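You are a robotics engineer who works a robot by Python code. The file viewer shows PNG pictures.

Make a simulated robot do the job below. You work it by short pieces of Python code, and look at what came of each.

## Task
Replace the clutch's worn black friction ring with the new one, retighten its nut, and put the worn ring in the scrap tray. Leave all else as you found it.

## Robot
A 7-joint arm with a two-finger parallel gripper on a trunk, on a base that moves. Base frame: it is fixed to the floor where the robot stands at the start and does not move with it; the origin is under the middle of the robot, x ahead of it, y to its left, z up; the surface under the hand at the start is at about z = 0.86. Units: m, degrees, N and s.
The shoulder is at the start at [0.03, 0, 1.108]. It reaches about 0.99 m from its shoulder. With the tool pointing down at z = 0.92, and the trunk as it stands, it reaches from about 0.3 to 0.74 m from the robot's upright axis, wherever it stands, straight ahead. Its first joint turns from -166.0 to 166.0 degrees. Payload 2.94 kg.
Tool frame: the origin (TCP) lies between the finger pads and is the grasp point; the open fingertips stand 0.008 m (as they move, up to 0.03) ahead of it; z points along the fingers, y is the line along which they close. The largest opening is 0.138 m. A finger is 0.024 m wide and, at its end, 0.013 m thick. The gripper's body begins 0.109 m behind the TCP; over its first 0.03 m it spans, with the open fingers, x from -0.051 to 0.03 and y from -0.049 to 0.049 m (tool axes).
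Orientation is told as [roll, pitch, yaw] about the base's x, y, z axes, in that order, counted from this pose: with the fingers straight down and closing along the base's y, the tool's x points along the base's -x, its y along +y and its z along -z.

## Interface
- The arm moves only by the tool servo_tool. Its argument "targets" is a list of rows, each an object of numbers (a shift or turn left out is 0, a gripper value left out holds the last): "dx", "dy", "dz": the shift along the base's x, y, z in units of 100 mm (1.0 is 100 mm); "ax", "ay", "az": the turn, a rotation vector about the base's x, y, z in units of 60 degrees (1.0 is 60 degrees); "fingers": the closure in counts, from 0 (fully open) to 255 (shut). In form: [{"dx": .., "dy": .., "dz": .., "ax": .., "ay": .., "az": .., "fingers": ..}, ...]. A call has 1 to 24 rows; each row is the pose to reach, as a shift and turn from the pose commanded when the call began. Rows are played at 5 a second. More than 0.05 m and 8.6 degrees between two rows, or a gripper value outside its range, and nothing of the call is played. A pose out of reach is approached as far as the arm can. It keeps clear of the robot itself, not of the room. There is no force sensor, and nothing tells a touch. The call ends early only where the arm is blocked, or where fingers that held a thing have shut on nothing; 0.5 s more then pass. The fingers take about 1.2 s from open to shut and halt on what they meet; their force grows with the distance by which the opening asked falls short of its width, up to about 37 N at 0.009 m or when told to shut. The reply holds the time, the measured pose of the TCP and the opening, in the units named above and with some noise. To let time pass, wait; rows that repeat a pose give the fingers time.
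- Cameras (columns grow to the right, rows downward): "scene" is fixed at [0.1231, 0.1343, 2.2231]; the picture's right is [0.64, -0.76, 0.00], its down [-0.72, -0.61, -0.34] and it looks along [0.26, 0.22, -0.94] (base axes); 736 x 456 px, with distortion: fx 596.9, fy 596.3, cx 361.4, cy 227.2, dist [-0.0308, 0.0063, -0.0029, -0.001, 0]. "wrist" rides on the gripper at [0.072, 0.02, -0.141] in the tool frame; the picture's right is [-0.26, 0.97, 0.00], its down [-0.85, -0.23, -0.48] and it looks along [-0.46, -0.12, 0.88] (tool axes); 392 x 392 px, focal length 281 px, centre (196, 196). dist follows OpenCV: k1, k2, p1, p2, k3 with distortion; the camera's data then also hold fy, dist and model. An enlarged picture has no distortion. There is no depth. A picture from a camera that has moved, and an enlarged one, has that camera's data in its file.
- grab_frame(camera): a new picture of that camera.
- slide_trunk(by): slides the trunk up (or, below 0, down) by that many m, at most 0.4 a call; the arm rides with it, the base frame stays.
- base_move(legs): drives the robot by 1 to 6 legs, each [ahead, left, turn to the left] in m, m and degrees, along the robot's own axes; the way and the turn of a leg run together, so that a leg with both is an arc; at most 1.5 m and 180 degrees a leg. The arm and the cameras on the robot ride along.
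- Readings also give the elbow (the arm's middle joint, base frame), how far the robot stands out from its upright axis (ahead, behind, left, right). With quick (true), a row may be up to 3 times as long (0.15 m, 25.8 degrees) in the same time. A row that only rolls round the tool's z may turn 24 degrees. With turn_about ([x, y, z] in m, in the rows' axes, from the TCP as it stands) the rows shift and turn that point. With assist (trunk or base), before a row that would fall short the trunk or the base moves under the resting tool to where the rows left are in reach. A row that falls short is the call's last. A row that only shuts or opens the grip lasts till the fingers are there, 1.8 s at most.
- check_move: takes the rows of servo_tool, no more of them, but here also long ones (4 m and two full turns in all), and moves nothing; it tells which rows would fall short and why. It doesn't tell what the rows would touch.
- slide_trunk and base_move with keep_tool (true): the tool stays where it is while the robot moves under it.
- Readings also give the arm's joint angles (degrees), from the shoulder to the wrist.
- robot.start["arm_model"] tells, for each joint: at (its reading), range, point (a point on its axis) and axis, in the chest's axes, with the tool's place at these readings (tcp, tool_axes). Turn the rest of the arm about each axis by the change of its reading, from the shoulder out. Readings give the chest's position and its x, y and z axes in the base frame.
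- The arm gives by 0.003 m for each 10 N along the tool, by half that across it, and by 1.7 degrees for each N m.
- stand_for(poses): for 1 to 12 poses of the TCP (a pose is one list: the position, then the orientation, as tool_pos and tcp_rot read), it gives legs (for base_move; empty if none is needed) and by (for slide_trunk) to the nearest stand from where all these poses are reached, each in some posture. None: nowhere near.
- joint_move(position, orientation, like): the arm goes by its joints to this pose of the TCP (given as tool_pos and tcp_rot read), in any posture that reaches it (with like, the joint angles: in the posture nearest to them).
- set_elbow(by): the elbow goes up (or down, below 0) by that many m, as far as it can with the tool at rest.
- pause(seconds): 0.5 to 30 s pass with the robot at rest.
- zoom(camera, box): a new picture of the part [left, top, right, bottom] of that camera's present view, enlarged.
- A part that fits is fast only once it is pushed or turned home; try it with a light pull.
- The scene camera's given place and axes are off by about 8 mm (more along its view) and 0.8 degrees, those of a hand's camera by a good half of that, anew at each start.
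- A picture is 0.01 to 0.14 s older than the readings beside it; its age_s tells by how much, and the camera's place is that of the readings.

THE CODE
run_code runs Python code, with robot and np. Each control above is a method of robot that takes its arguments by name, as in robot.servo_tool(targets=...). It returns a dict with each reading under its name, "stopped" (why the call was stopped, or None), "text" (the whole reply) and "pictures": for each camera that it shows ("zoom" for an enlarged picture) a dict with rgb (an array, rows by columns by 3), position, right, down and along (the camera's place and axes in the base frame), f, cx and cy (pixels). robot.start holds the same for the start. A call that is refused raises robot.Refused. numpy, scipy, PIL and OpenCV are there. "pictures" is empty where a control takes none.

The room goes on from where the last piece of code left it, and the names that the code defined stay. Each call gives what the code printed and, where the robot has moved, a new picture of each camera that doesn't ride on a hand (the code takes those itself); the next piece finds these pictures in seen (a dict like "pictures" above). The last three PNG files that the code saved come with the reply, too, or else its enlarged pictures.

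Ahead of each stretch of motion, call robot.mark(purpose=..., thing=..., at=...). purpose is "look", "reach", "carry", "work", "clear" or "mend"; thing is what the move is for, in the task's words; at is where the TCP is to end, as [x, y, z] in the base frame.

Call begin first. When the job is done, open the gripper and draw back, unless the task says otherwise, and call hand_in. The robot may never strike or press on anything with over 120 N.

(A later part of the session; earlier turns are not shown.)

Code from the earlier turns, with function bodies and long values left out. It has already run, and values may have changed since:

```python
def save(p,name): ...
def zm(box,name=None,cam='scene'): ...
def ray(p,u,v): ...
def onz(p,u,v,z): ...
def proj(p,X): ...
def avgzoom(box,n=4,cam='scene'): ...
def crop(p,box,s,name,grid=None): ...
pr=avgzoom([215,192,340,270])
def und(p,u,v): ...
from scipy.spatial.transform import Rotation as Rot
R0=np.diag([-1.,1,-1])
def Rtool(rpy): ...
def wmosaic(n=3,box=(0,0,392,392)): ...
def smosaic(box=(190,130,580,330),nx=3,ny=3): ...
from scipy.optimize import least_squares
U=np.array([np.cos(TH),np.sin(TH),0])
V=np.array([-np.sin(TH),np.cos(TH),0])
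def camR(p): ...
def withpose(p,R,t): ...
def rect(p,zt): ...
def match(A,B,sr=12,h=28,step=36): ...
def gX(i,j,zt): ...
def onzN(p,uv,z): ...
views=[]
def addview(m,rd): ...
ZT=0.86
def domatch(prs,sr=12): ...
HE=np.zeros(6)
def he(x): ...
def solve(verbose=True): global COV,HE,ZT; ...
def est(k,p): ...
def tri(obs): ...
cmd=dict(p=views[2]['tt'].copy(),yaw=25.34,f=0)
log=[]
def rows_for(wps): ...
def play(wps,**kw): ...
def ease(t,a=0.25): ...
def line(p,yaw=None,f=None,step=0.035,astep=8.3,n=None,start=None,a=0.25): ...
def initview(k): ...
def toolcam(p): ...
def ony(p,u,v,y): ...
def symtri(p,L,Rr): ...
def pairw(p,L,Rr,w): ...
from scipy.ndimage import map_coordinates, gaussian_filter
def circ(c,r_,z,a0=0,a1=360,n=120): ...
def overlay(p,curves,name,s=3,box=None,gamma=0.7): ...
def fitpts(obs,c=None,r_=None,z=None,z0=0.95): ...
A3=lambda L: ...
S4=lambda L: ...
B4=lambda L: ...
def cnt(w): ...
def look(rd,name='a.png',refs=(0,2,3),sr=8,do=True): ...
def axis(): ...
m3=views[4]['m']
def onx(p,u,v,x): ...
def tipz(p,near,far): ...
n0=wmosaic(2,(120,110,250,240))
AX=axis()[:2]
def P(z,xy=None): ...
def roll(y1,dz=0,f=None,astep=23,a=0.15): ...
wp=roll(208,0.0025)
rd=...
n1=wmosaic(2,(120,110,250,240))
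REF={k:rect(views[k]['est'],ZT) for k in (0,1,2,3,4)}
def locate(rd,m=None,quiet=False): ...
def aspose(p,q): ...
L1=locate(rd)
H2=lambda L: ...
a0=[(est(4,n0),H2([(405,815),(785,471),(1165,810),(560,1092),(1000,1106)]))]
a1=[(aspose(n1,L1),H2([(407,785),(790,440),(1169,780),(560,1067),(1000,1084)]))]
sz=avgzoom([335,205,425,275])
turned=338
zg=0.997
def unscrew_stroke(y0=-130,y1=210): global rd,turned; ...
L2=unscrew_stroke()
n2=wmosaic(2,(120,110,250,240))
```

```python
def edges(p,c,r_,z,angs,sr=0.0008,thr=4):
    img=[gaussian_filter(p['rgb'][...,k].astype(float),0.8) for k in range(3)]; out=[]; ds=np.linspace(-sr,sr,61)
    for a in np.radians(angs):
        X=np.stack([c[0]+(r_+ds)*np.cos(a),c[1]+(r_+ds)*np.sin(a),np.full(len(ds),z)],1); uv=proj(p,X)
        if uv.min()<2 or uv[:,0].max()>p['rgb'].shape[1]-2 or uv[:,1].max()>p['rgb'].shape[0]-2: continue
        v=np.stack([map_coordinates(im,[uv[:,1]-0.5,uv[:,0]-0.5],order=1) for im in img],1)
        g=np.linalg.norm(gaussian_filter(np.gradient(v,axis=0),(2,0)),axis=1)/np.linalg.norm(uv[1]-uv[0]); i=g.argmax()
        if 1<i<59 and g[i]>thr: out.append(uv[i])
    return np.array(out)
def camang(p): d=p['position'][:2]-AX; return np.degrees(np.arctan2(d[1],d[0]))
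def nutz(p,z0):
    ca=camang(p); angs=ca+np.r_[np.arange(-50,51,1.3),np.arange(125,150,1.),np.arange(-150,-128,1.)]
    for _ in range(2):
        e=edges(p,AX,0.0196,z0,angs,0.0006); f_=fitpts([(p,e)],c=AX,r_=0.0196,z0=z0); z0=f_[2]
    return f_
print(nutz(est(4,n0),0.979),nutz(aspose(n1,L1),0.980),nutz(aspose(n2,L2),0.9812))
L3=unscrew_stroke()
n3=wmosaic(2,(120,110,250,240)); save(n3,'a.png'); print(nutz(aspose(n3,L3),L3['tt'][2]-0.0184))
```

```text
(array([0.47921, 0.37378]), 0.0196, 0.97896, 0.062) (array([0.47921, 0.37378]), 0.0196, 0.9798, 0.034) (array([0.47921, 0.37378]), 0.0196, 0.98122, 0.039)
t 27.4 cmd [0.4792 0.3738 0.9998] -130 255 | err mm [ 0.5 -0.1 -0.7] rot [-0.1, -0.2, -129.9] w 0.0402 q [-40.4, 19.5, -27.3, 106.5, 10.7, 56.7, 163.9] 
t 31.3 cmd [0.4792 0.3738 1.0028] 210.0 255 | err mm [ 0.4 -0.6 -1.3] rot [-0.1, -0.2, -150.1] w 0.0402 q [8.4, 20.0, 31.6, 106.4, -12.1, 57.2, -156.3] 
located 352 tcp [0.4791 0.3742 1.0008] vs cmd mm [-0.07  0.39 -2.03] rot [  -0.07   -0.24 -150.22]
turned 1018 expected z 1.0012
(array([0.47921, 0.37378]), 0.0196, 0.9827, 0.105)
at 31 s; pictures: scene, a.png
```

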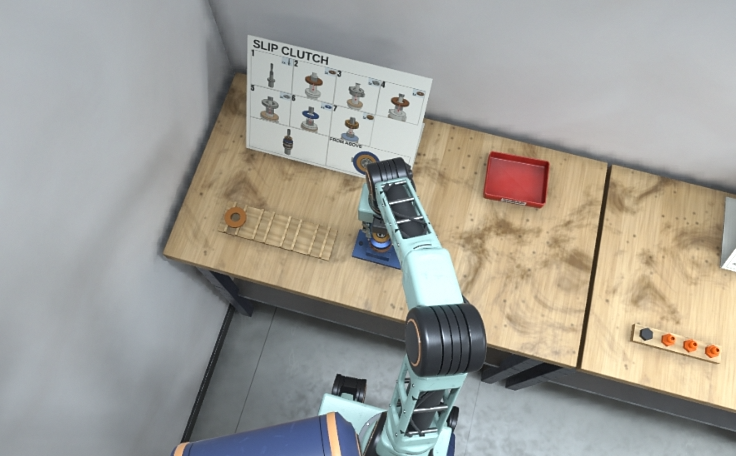

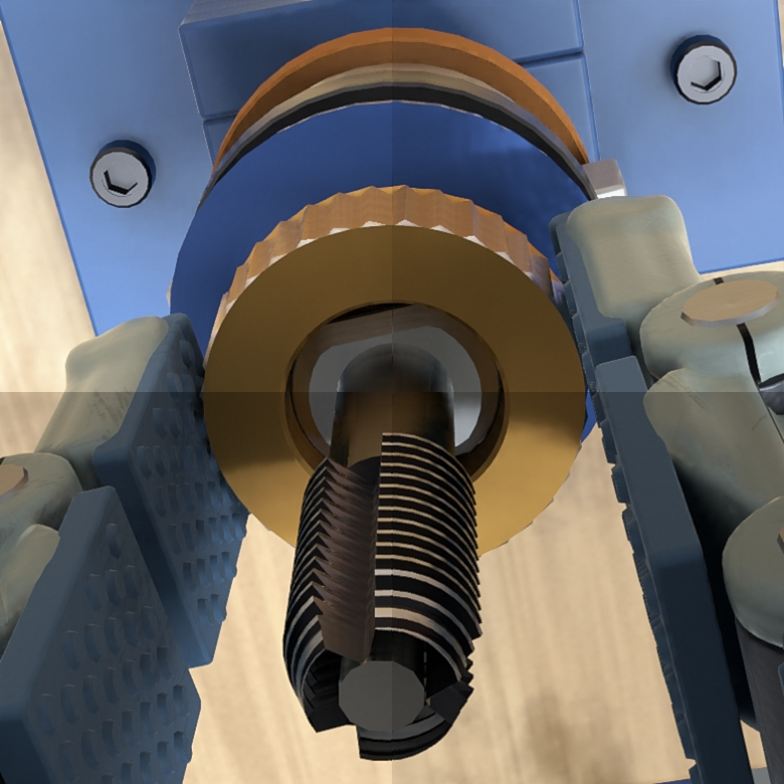

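```python
for i in range(2):
    L=unscrew_stroke()
    nn=wmosaic(2,(120,110,250,240)); save(nn,'a.png'); nz=nutz(aspose(nn,L),L['tt'][2]-0.0182); ex=0.9784+turned/360*0.0015
    print(nz,'expected',round(ex,5))
    if abs(nz[2]-ex)>0.0006 or rd['stopped']: break
```

```text
t 36.4 cmd [0.4792 0.3738 1.0012] -130 255 | err mm [ 0.3 -0.7  0.4] rot [-0.3, 0.1, -130.3] w 0.039 q [-40.6, 19.1, -27.5, 106.7, 10.7, 56.5, 164.1] 
t 40.4 cmd [0.4792 0.3738 1.0042] 210.0 255 | err mm [ 0.6  0.4 -0.7] rot [-0.3, -0.1, -150.0] w 0.039 q [8.0, 19.6, 31.1, 106.4, -11.8, 57.1, -156.7] 
located 367 tcp [0.4789 0.3743 1.0024] vs cmd mm [-0.27  0.55 -1.84] rot [  -0.08   -0.   -150.01]
turned 1358 expected z 1.0027
(array([0.47921, 0.37378]), 0.0196, 0.98428, 0.237) expected 0.98406
t 45.8 cmd [0.4792 0.3738 1.0027] -130 255 | err mm [-0.2 -0.2  0.8] rot [-0.4, 0.2, -130.3] w 0.0396 q [-40.0, 18.9, -26.9, 106.6, 10.5, 56.7, 164.2] 
t 49.9 cmd [0.4792 0.3738 1.0057] 210.0 255 | err mm [-0.8  1.1 -0.1] rot [0.0, 0.0, -150.1] w 0.0396 q [8.2, 19.6, 31.4, 106.2, -12.0, 57.5, -156.4] 
located 356 tcp [0.479  0.3744 1.0049] vs cmd mm [-0.21  0.62 -0.79] rot [   0.02   -0.02 -150.06]
turned 1698 expected z 1.0041
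(array([0.47921, 0.37378]), 0.0196, 0.98575, 0.251) expected 0.98548
at 50 s; pictures: scene, a.png
```

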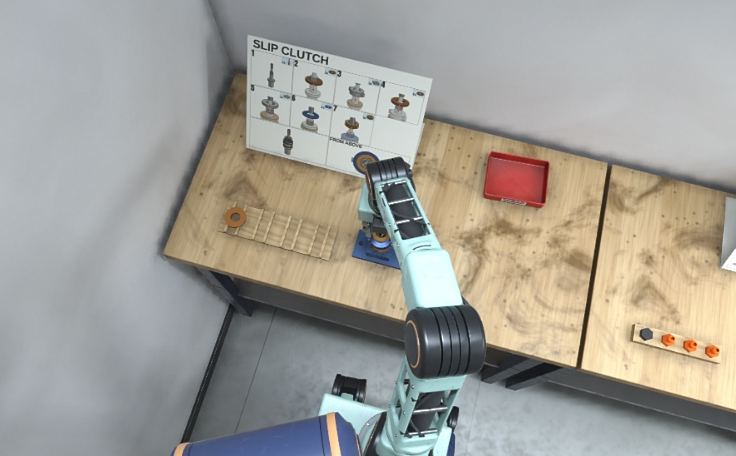

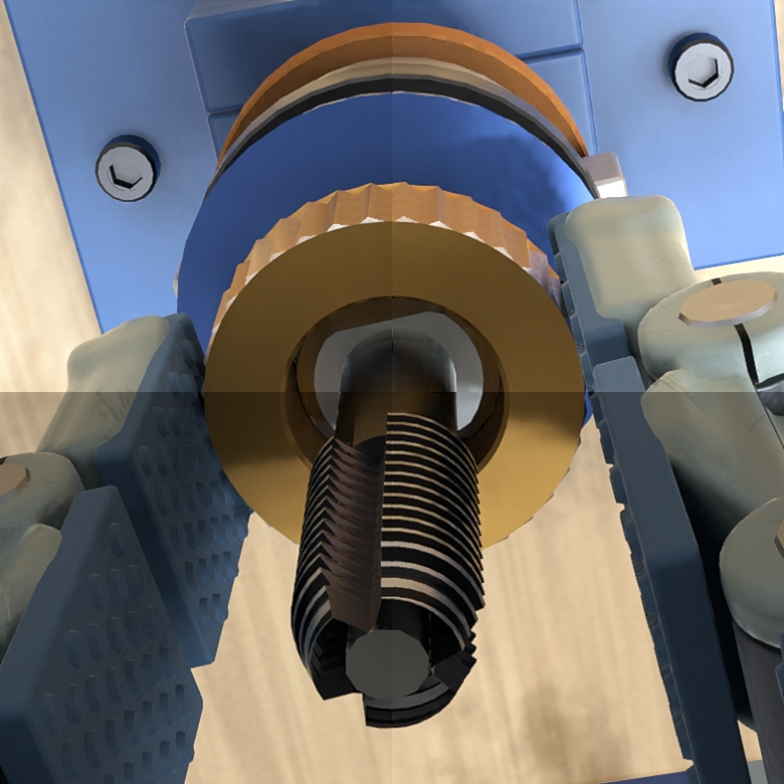

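```python
def nutfree(p,z0,r_=0.0196):
    ca=camang(p); angs=ca+np.r_[np.arange(-70,71,1.3),np.arange(122,150,1.),np.arange(-150,-128,1.)]; c=AX
    for _ in range(3):
        e=edges(p,c,r_,z0,angs,0.0006); f_=fitpts([(p,e)],r_=r_,z0=z0); z0=f_[2]; c=f_[0]
    return f_,((c-AX)*1e3).round(2)
for p,z in [(est(4,n0),0.9785),(aspose(n1,L1),0.980),(aspose(n2,L2),0.9812),(aspose(n3,L3),0.9827),(aspose(nn,L),0.9857)]: print(nutfree(p,z))
print(proj(aspose(nn,L),axis()),proj(aspose(n3,L3),axis()))
print(rd['text'])
sz=avgzoom([335,205,425,275]); overlay(est(0,sz),[circ(AX,0.0196,0.9855),circ(AX,0.0197,0.9855-0.012)],'a.png',5,(290,140,470,320))
overlay(aspose(nn,L),[circ(AX,0.0196,0.9855),circ(AX,0.026,0.9603)],'b.png',2)
```

```text
((array([0.47938, 0.37377]), 0.0196, 0.9793, 0.045), array([ 0.17, -0.01]))
((array([0.47927, 0.37381]), 0.0196, 0.97994, 0.02), array([0.06, 0.03]))
((array([0.47933, 0.37381]), 0.0196, 0.98149, 0.021), array([0.12, 0.03]))
((array([0.47924, 0.37397]), 0.0196, 0.98287, 0.023), array([0.03, 0.19]))
((array([0.47923, 0.37424]), 0.0196, 0.98602, 0.034), array([0.02, 0.46]))
[[389.43647756 664.00850004]] [[384.63383846 695.84962031]]
clock: 49.9
tool_pos: [0.4784, 0.3749, 1.0056]
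tcp_rot: [0.0, 0.0, -150.1]
grip_width: 0.0396
joint angles: [8.2, 19.6, 31.4, 106.2, -12.0, 57.5, -156.4]
elbow: [0.2846, 0.1269, 1.4369]
joints allow a turn about the tool's z of: [350.0, -60.0]
trunk travel left (down, up): [-0.328, 0.126]
robot x, y, heading: [0.1209, 0.053, 25.0]
stands out: [0.557, 0.283, 0.285, 0.283]
chest position: [0.123, 0.0528, 1.1079]
chest axes: [[0.9042, 0.427, -0.0001], [-0.427, 0.9042, 0.0], [0.0, 0.0, 1.0]]
at 50 s; pictures: a.png, b.png
```

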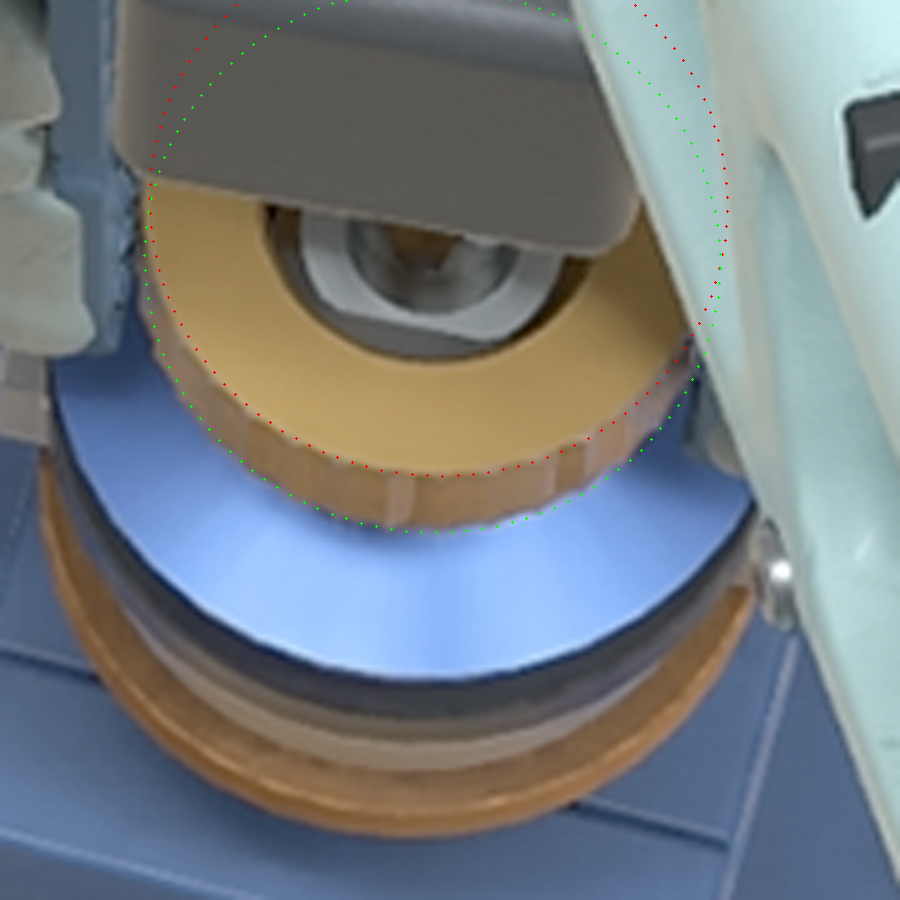

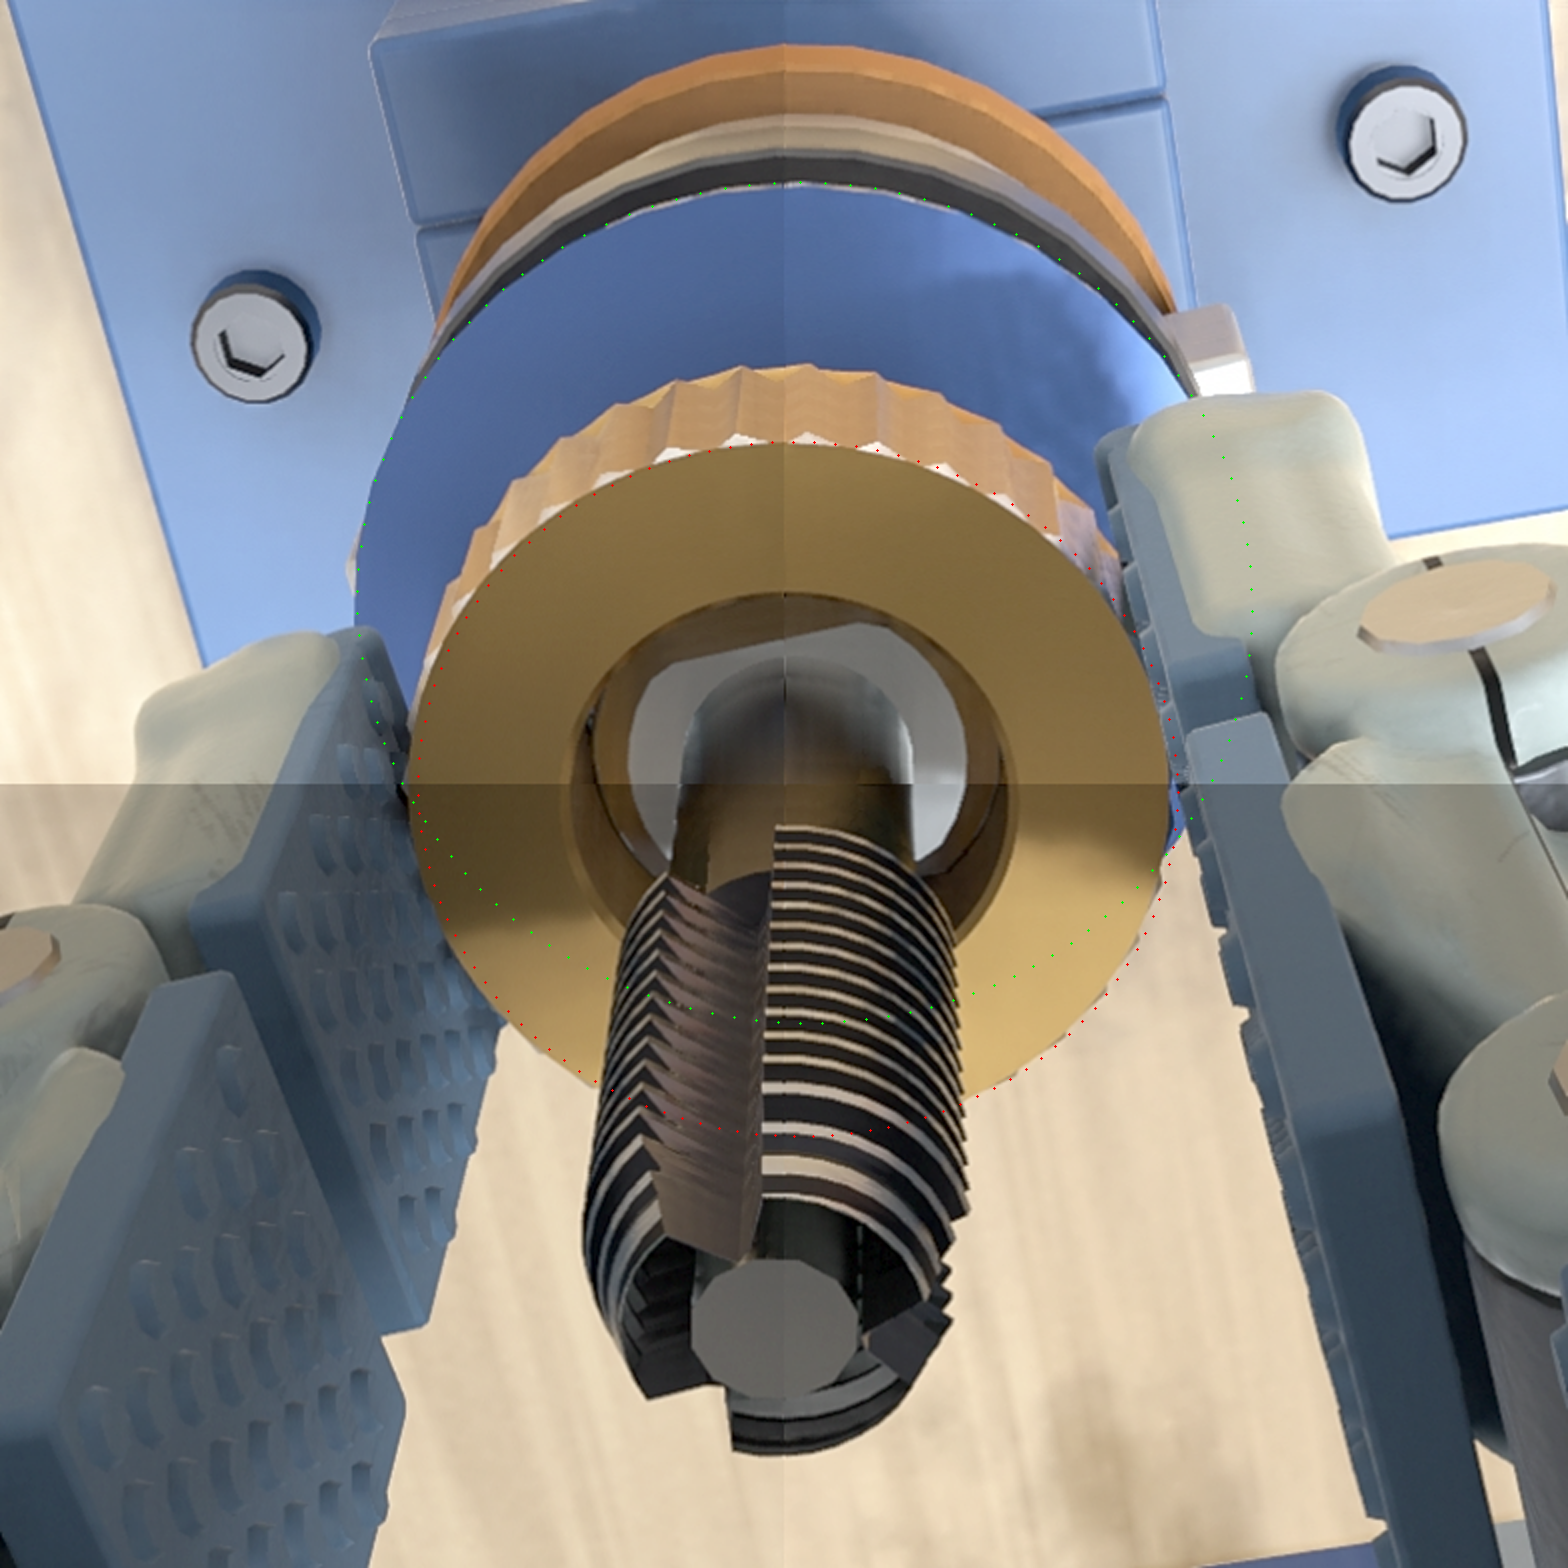

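```python
robot.mark(purpose='work',thing='nut',at=[float(AX[0]),float(AX[1]),1.008])
rd=play([(cmd['p']+[0,0,0.0025],cmd['yaw'],255)])
L=locate(rd); nn=wmosaic(2,(120,110,250,240)); save(nn,'a.png'); print(nutfree(aspose(nn,L),L['tt'][2]-0.019))
```

```text
t 50.5 cmd [0.4792 0.3738 1.0082] 210.0 255 | err mm [-0.  -1.  -0.6] rot [0.0, 0.0, -150.1] w 0.0396 q [8.3, 19.3, 31.5, 106.3, -11.8, 57.6, -156.6] 
located 361 tcp [0.4784 0.3738 1.0069] vs cmd mm [-0.84  0.05 -1.29] rot [   0.      0.04 -150.03]
((array([0.47863, 0.37367]), 0.0196, 0.98804, 0.033), array([-0.58, -0.11]))
at 50 s; pictures: scene, a.png
```

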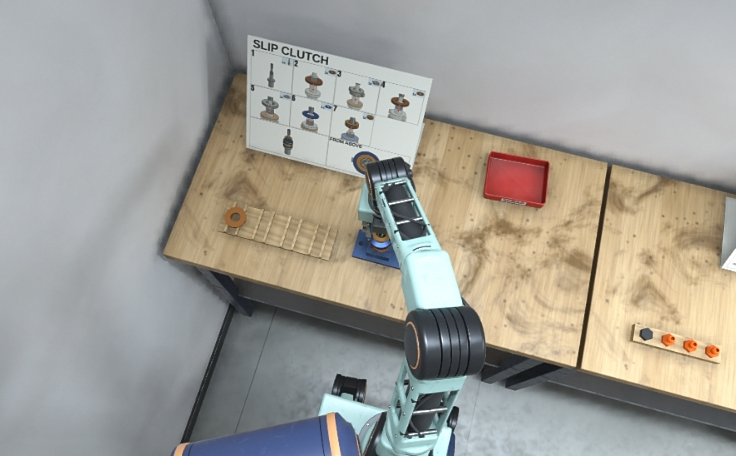

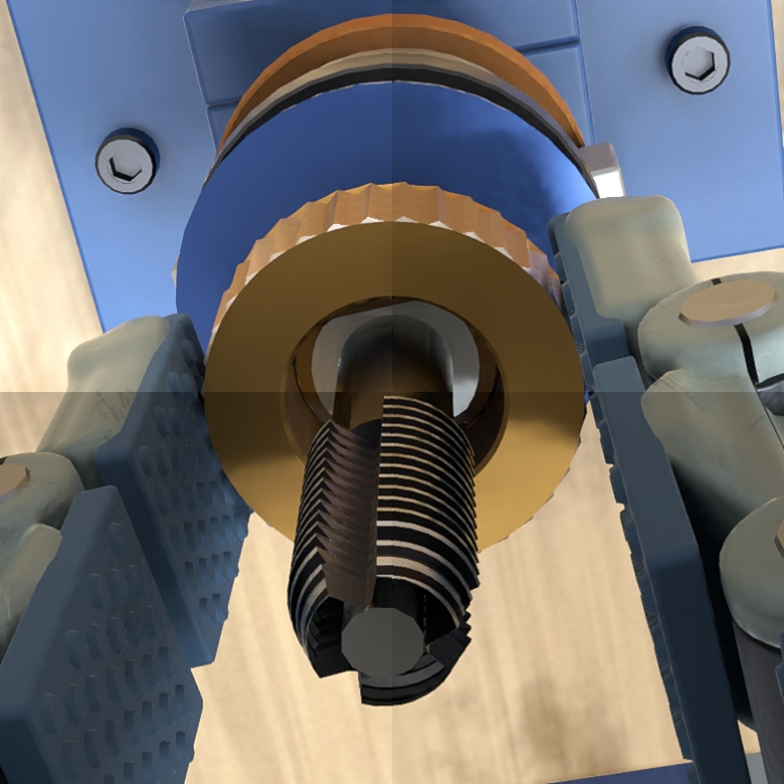

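```python
def uvz(X): return np.array([X@U,X@V,X[2]]).round(4)
ER=est(0,pr); M1=views[2]['est']; M2=views[3]['est']; M3=views[4]['est']
for obs in [[(ER,669,200),(M1,965,704),(M2,298,236),(M3,173,343)],[(ER,614,379),(M1,924,485),(M2,283,517),(M3,195,677)],[(ER,604,184),(M1,1043,685),(M2,191,206),(M3,39,318)],[(ER,549,361),(M1,1010,462),(M2,186,494),(M3,78,658)],[(ER,507,158),(M1,1163,657),(M2,27,160)],[(ER,718,220),(M1,907,707),(M2,385,255),(M3,285,355)]]:
    X,e=tri(obs); print(uvz(X),e)
for a,b in [((126,56),(61,230)),((189,73),(126,246)),((283,99),(223,274)),((347,115),(288,290)),((443,141),(385,317)),((507,158),(450,335)),((604,184),(549,361)),((669,200),(614,379))]:
    print(uvz(onz(ER,*a,0.8715)),uvz(onz(ER,*b,0.8715)))
pr2=avgzoom([205,195,290,245],8); crop(pr2,(160,60,400,330),4,'a.png',20)
crop(m3,(0,270,330,700),3,'b.png',20)
```

```text
[0.6116 0.2671 0.8755] [array([1.6, 0.1]), array([ 1.8, -0.6]), array([0.5, 0. ]), array([-0.8,  0.4])]
[0.5319 0.2671 0.8749] [array([ 0.4, -0.5]), array([-0.4, -0.8]), array([-0.9,  0.5]), array([ 0.3, -0.8])]
[0.6114 0.2952 0.875 ] [array([ 1.6, -0.5]), array([ 2.1, -1. ]), array([1. , 0.2]), array([-0.3,  0.9])]
[0.5319 0.2951 0.8751] [array([-0.5, -0.4]), array([-0.4, -0. ]), array([ 0.2, -0. ]), array([0.4, 0.3])]
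[0.6114 0.3372 0.8751] [array([ 1.9, -0.2]), array([ 1.8, -1.3]), array([-0.4, -0.2])]
[0.6117 0.2467 0.8663] [array([ 0.9, -0.2]), array([ 0.6, -0.5]), array([0.1, 0.2]), array([-0.6, -0. ])]
[0.6125 0.5068 0.8715] [0.5321 0.5065 0.8715]
[0.6124 0.4788 0.8715] [0.5328 0.4783 0.8715]
[0.612  0.437  0.8715] [0.5321 0.4358 0.8715]
[0.6124 0.4089 0.8715] [0.5328 0.4078 0.8715]
[0.6123 0.3667 0.8715] [0.5325 0.3658 0.8715]
[0.6123 0.3387 0.8715] [0.5323 0.3378 0.8715]
[0.6122 0.2964 0.8715] [0.5327 0.2955 0.8715]
[0.6128 0.2684 0.8715] [0.5326 0.2677 0.8715]
at 50 s; pictures: a.png, b.png
```

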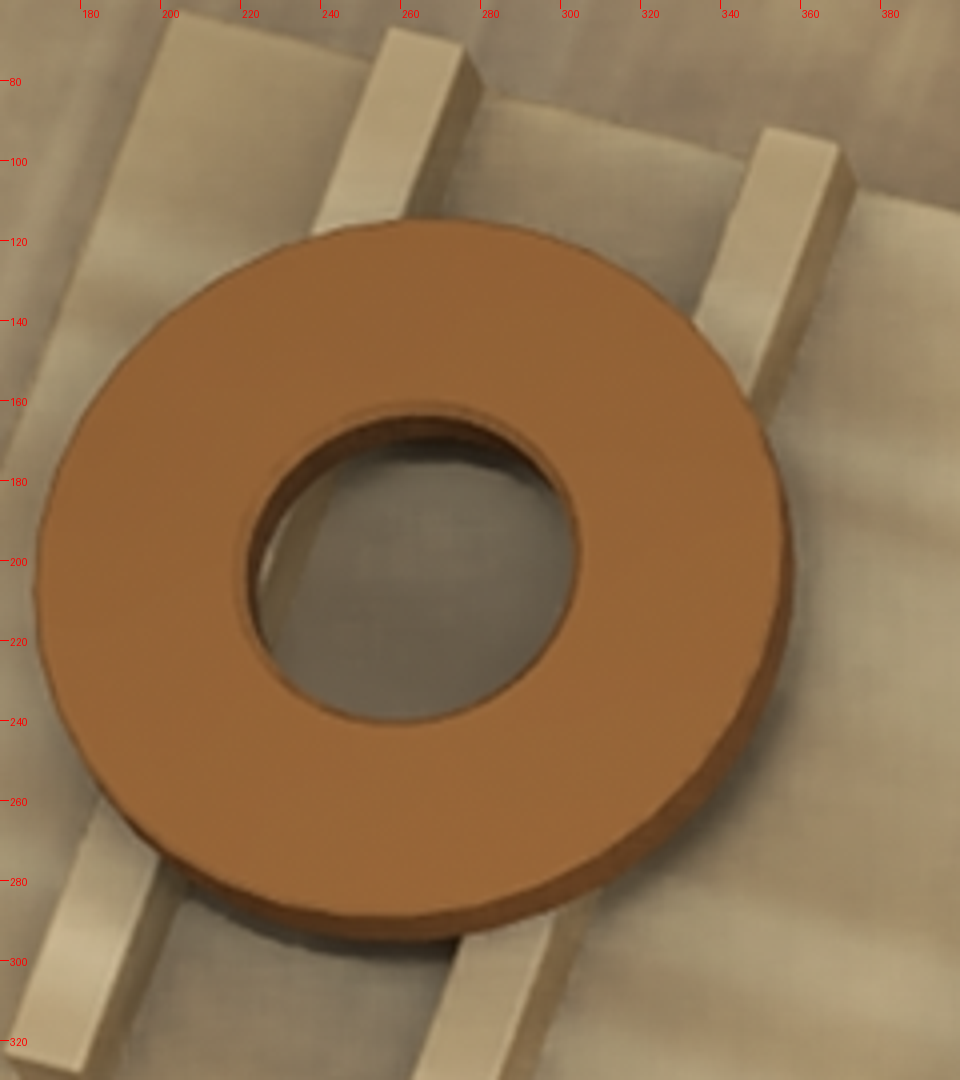

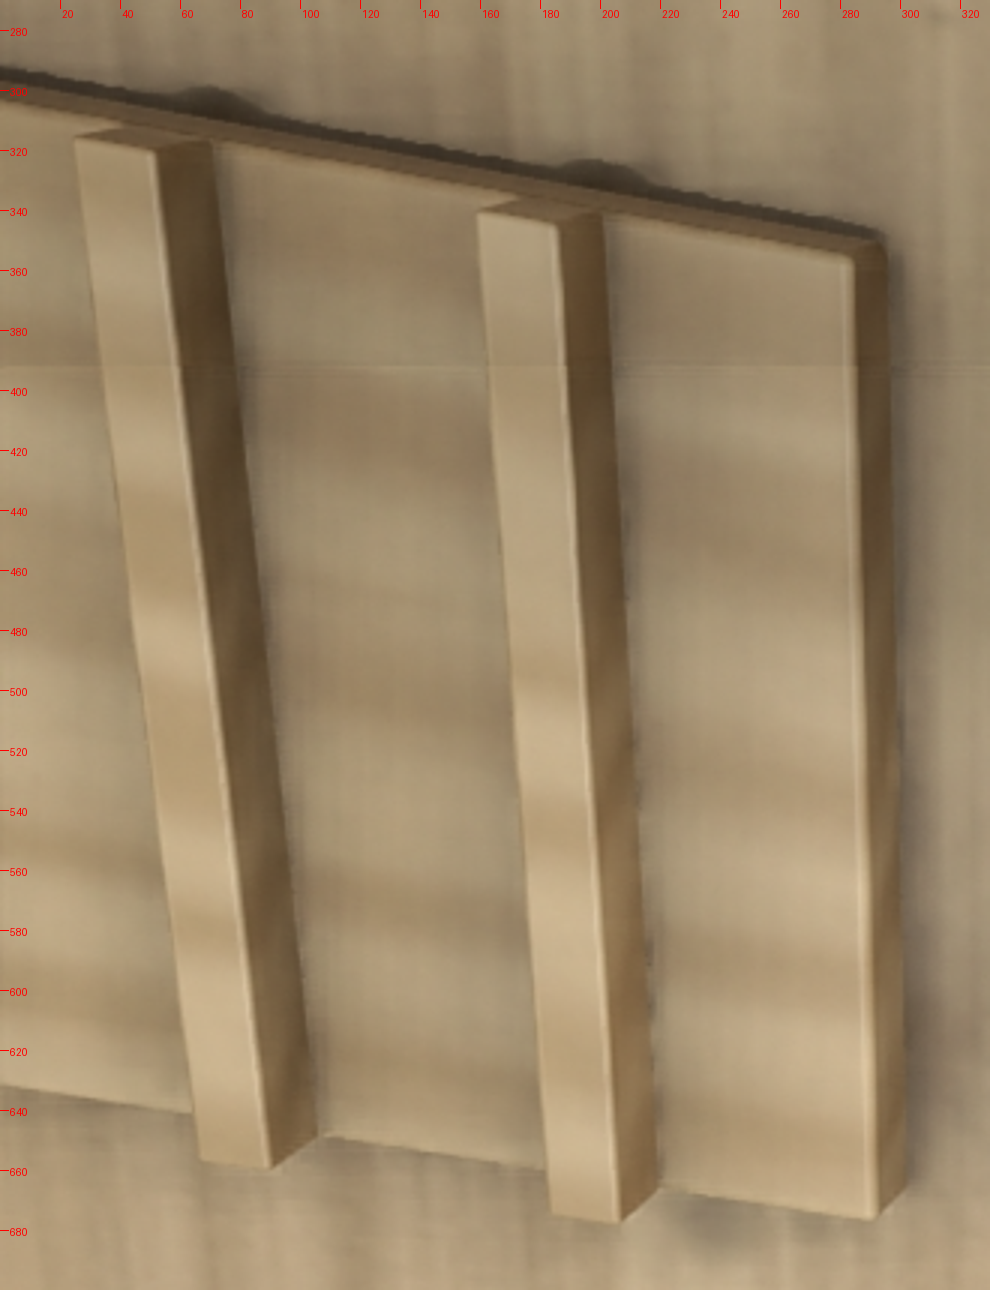

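```python
def slot(i): return (0.5717*U+(0.2811+0.07*i)*V)[:2]
def path(pts,rad=0.03,vmax=0.2,acc=0.35,dec=0.2,yaw=None,f=None,cap=None,start=None,frange=(0.2,0.7),yrange=(0.25,0.8)):
    p0,y0,f0=start or (cmd['p'],cmd['yaw'],cmd['f']); pts=[np.array(p0,float)]+[np.array(p,float) for p in pts]
    yaw=y0 if yaw is None else yaw; f=f0 if f is None else f
    rad=[rad]*(len(pts)-2) if np.isscalar(rad) else rad
    D=[pts[0]]
    for i in range(1,len(pts)-1):
        a,b,c=pts[i-1:i+2]; ri,ro=(rad[i-1],rad[i-1]) if np.isscalar(rad[i-1]) else rad[i-1]
        A=b+(a-b)/np.linalg.norm(a-b)*min(ri,np.linalg.norm(b-D[-1])); C=b+(c-b)/np.linalg.norm(c-b)*min(ro,np.linalg.norm(c-b)*(0.5 if i<len(pts)-2 else 1))
        D+=list(np.linspace(D[-1],A,100)[1:]); D+=[(1-t)**2*A+2*t*(1-t)*b+t*t*C for t in np.linspace(0,1,100)[1:]]
    D+=list(np.linspace(D[-1],pts[-1],200)[1:]); D=np.array(D)
    s=np.r_[0,np.cumsum(np.linalg.norm(np.diff(D,axis=0),axis=1)+1e-12)]; S=s[-1]
    v=np.full(len(s),vmax)
    if cap: v=np.minimum(v,[cap(x) for x in D])
    v[0]=v[-1]=0.004
    for i in range(1,len(s)): v[i]=min(v[i],np.sqrt(v[i-1]**2+2*acc*(s[i]-s[i-1])))
    for i in range(len(s)-2,-1,-1): v[i]=min(v[i],np.sqrt(v[i+1]**2+2*dec*(s[i+1]-s[i])))
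    t=np.r_[0,np.cumsum(np.diff(s)/((v[1:]+v[:-1])/2))]; n=int(np.ceil(t[-1]/0.2)); out=[]
    for si in np.interp(np.arange(1,n+1)/n*t[-1],t,s):
        g=lambda r_: float(ease(np.clip((si/S-r_[0])/(r_[1]-r_[0]),0,1)))
        out.append((np.array([np.interp(si,s,D[:,k]) for k in range(3)]),y0+(yaw-y0)*g(yrange),round(f0+(f-f0)*g(frange))))
    return out
onshaft=lambda x: 0.2 if (np.linalg.norm(x[:2]-AX)>0.003 or x[2]>1.07) else (0.08 if x[2]>1.013 else 0.035)
S2=slot(2)
robot.mark(purpose='carry',thing='nut',at=[float(S2[0]),float(S2[1]),0.906])
wp=path([P(1.10),P(1.02,S2),P(0.9062,S2)],rad=[(0.026,0.06),(0.12,0.08)],yaw=205,cap=onshaft,vmax=0.22); print(len(wp))
rd=play(wp)
L=locate(rd); save(L,'a.png')
```

```text
18
t 54.3 cmd [0.3402 0.6233 0.9062] 205.0 255 | err mm [-1.   0.4  3.8] rot [0.1, 0.0, -154.9] w 0.0396 q [-28.5, 47.6, 28.6, 78.3, -24.1, 60.2, -118.6] 
located 80 tcp [0.3391 0.6237 0.9097] vs cmd mm [-1.07  0.46  3.55] rot [   0.06    0.04 -154.89]
at 54 s; pictures: scene, a.png
```

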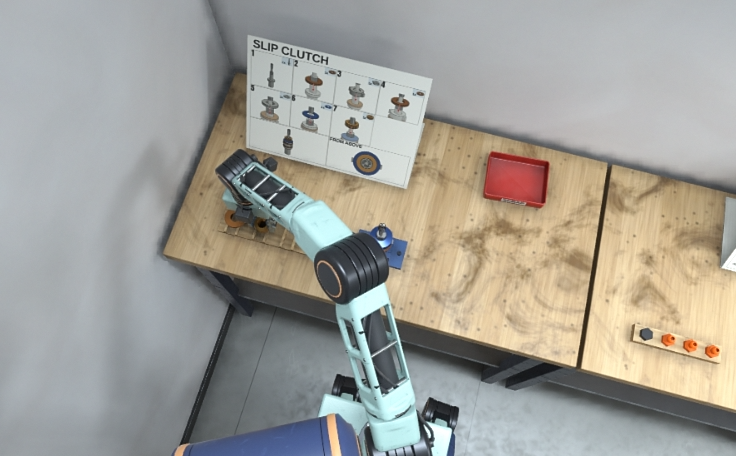

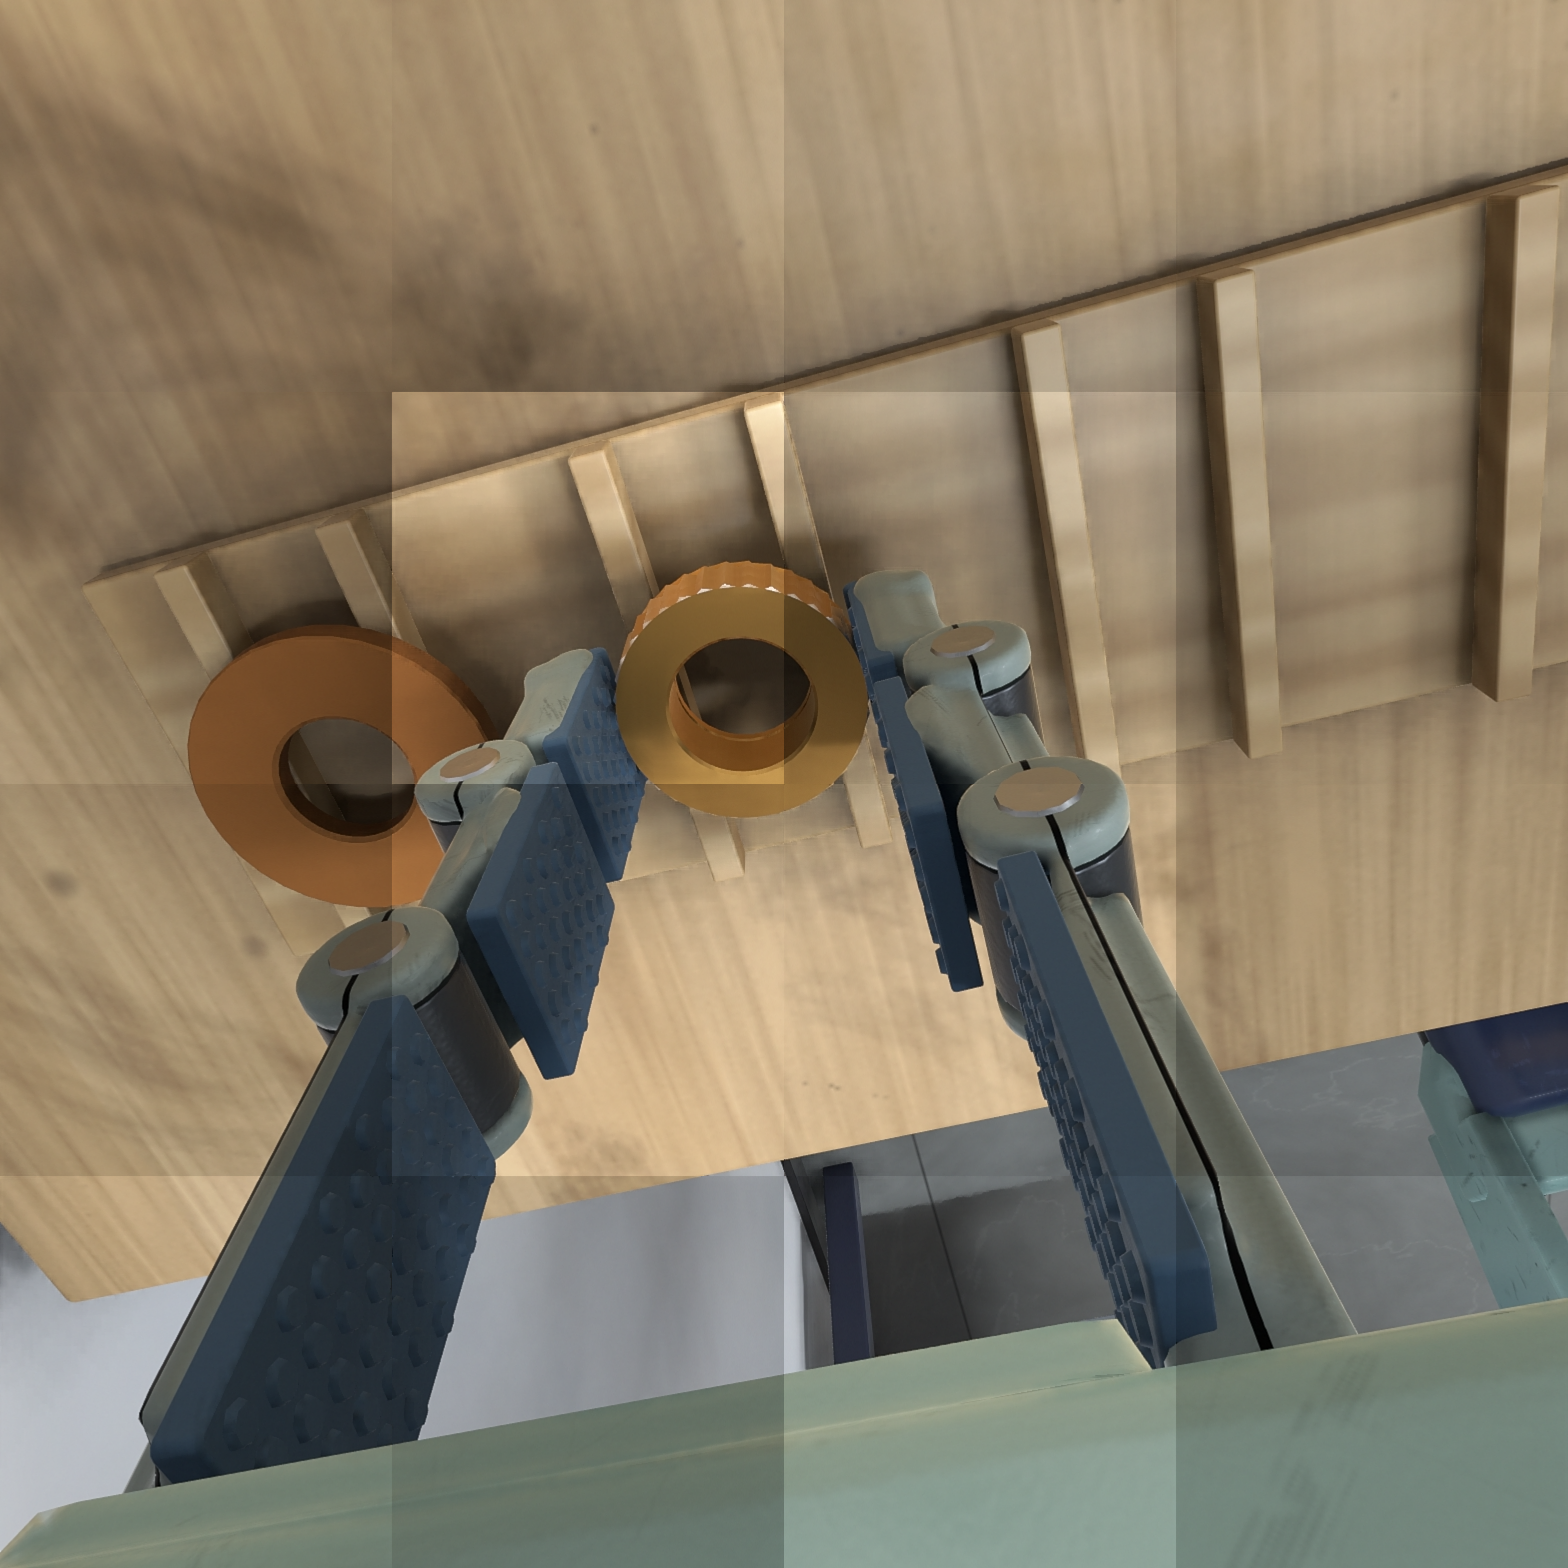

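```python
print(rd['text'])
LR=L
nn=wmosaic(2,(120,110,250,240)); E=aspose(nn,L)
def cfit(p,c,r_,z,angs,sr=0.0008,fix='r',it=3):
    d=p['position'][:2]-c; ca=np.degrees(np.arctan2(d[1],d[0]))
    for i in range(it):
        e=edges(p,c,r_,z,ca+np.array(angs),sr if i==0 else min(sr,0.0005)); f_=fitpts([(p,e)],r_=r_ if 'r' in fix else None,z=z if 'z' in fix else None,z0=z); c,r_,z=f_[:3]
    return f_
nt=cfit(E,L['tt'][:2],0.0196,L['tt'][2]-0.0189,np.r_[np.arange(-70,71,1.3),np.arange(122,235,1.)]); print(nt,uvz(np.r_[nt[0],nt[2]]))
overlay(E,[circ(nt[0],0.0196,nt[2]),circ(nt[0],0.011,nt[2]-0.0005),circ(nt[0],0.011,nt[2]-0.012),circ(nt[0],0.011,nt[2]-0.0155),circ(nt[0],0.0198,nt[2]-0.012)],'a.png',2)
print(uvz(onz(L,587,454,0.8752)),uvz(onz(L,764,406,0.8752)),uvz(onz(L,729,879,0.8752)))
```

```text
clock: 54.3
tool_pos: [0.3392, 0.6237, 0.91]
tcp_rot: [0.1, 0.0, -154.9]
grip_width: 0.0396
joint angles: [-28.5, 47.6, 28.6, 78.3, -24.1, 60.2, -118.6]
elbow: [0.3037, 0.3031, 1.3268]
joints allow a turn about the tool's z of: [340.0, -70.0]
trunk travel left (down, up): [-0.328, 0.126]
robot x, y, heading: [0.1208, 0.053, 25.0]
stands out: [0.536, 0.283, 0.473, 0.283]
chest position: [0.1241, 0.0527, 1.1078]
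chest axes: [[0.9042, 0.427, 0.0007], [-0.427, 0.9042, 0.0006], [-0.0004, -0.0008, 1.0]]
(array([0.33924, 0.62353]), 0.0196, 0.89066, 0.022) [0.571  0.4217 0.8907]
[0.6114 0.4353 0.8752] [0.6113 0.4074 0.8752] [0.5316 0.4355 0.8752]
at 54 s; pictures: a.png
```

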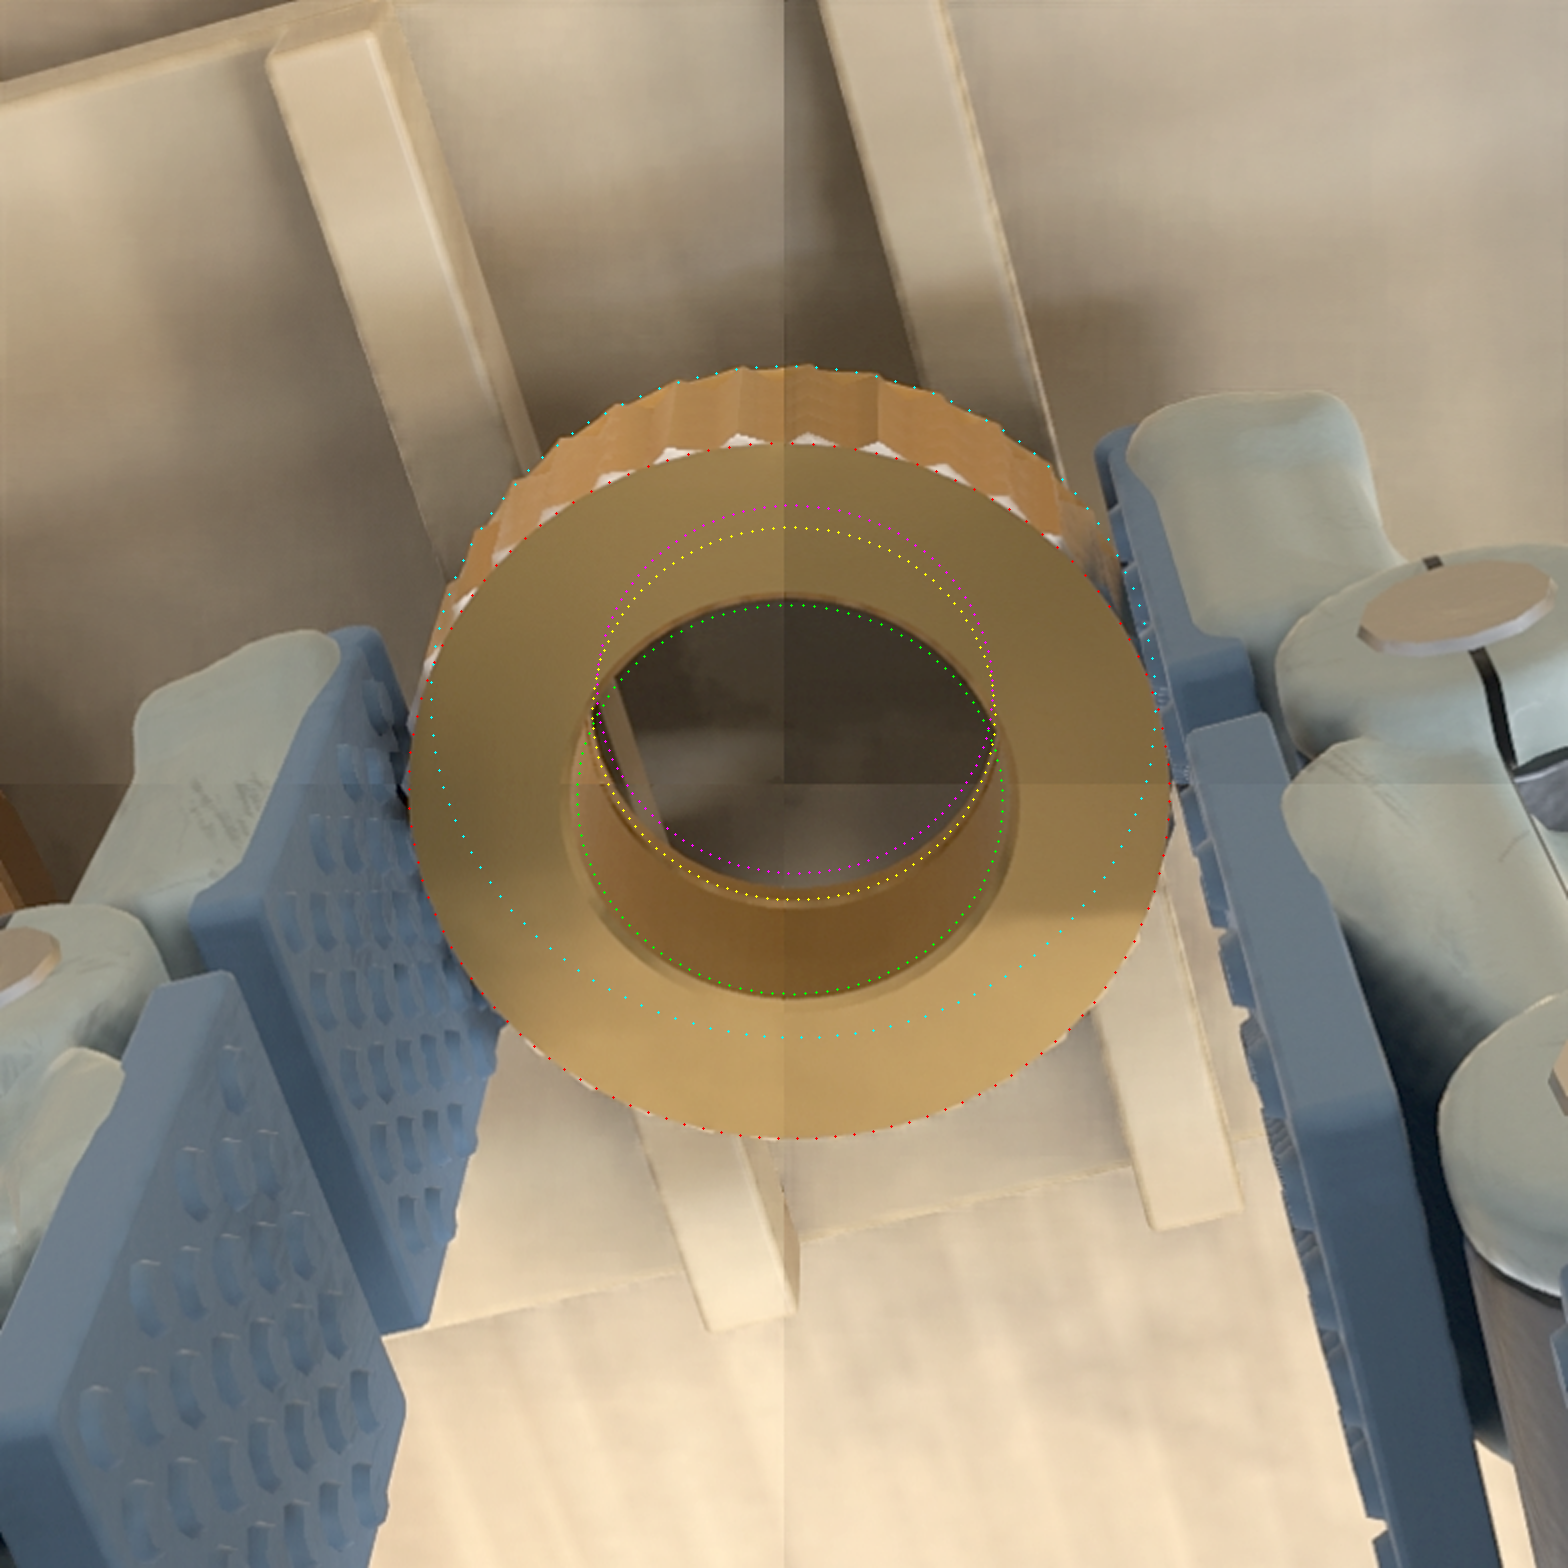

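```python
for c_,r_ in log: print(r_['clock'],((np.array(r_['tool_pos'])-c_['p'])*1e3).round(1),r_['chest position'],r_['chest axes'][2])
Lb=locate(rd)
print(robot.grab_frame(camera='wrist')['pictures']['wrist']['position'],L['position'])
sz=avgzoom([215,195,300,245],6); Es=est(0,sz)
overlay(Es,[circ(nt[0],0.0196,nt[2]),circ(nt[0],0.0198,0.8752)],'a.png',4,(250,120,470,330),gamma=0.5)
```

```text
6.6 [-0.  -0.1  0. ] [0.123, 0.0527, 1.1076] [0.0, 0.0, 1.0]
8.2 [0.8 1.6 0.6] [0.123, 0.0527, 1.1076] [0.0, 0.0, 1.0]
9.2 [ 0.4  0.5 -0.4] [0.123, 0.0528, 1.1076] [0.0001, 0.0001, 1.0]
13.2 [-0.  0. -1.] [0.1229, 0.0528, 1.1076] [-0.0001, 0.0001, 1.0]
18.3 [ 0.2  0.3 -0.2] [0.123, 0.0527, 1.1074] [0.0, 0.0, 1.0]
22.3 [ 0.5 -0.4 -2.1] [0.1229, 0.053, 1.1073] [0.0, 0.0003, 1.0]
27.4 [ 0.5 -0.1 -0.7] [0.1229, 0.0527, 1.1074] [0.0, 0.0, 1.0]
31.3 [ 0.4 -0.6 -1.3] [0.1232, 0.0529, 1.1074] [0.0003, 0.0002, 1.0]
36.4 [ 0.3 -0.7  0.4] [0.123, 0.0527, 1.1074] [0.0, 0.0, 1.0]
40.4 [ 0.6  0.4 -0.7] [0.1231, 0.0528, 1.1074] [0.0001, 0.0001, 1.0]
45.8 [-0.2 -0.2  0.8] [0.1227, 0.0527, 1.1079] [-0.0003, 0.0, 1.0]
49.9 [-0.8  1.1 -0.1] [0.123, 0.0528, 1.1079] [0.0, 0.0, 1.0]
50.5 [-0.  -1.  -0.6] [0.123, 0.0527, 1.1079] [0.0, 0.0, 1.0]
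54.3 [-1.   0.4  3.8] [0.1241, 0.0527, 1.1078] [-0.0004, -0.0008, 1.0]
located 79 tcp [0.3391 0.6237 0.9097] vs cmd mm [-1.07  0.46  3.55] rot [   0.06    0.04 -154.89]
[0.4162 0.6354 1.0511] [0.41102869 0.63252123 1.0507823 ]
at 54 s; pictures: a.png
```

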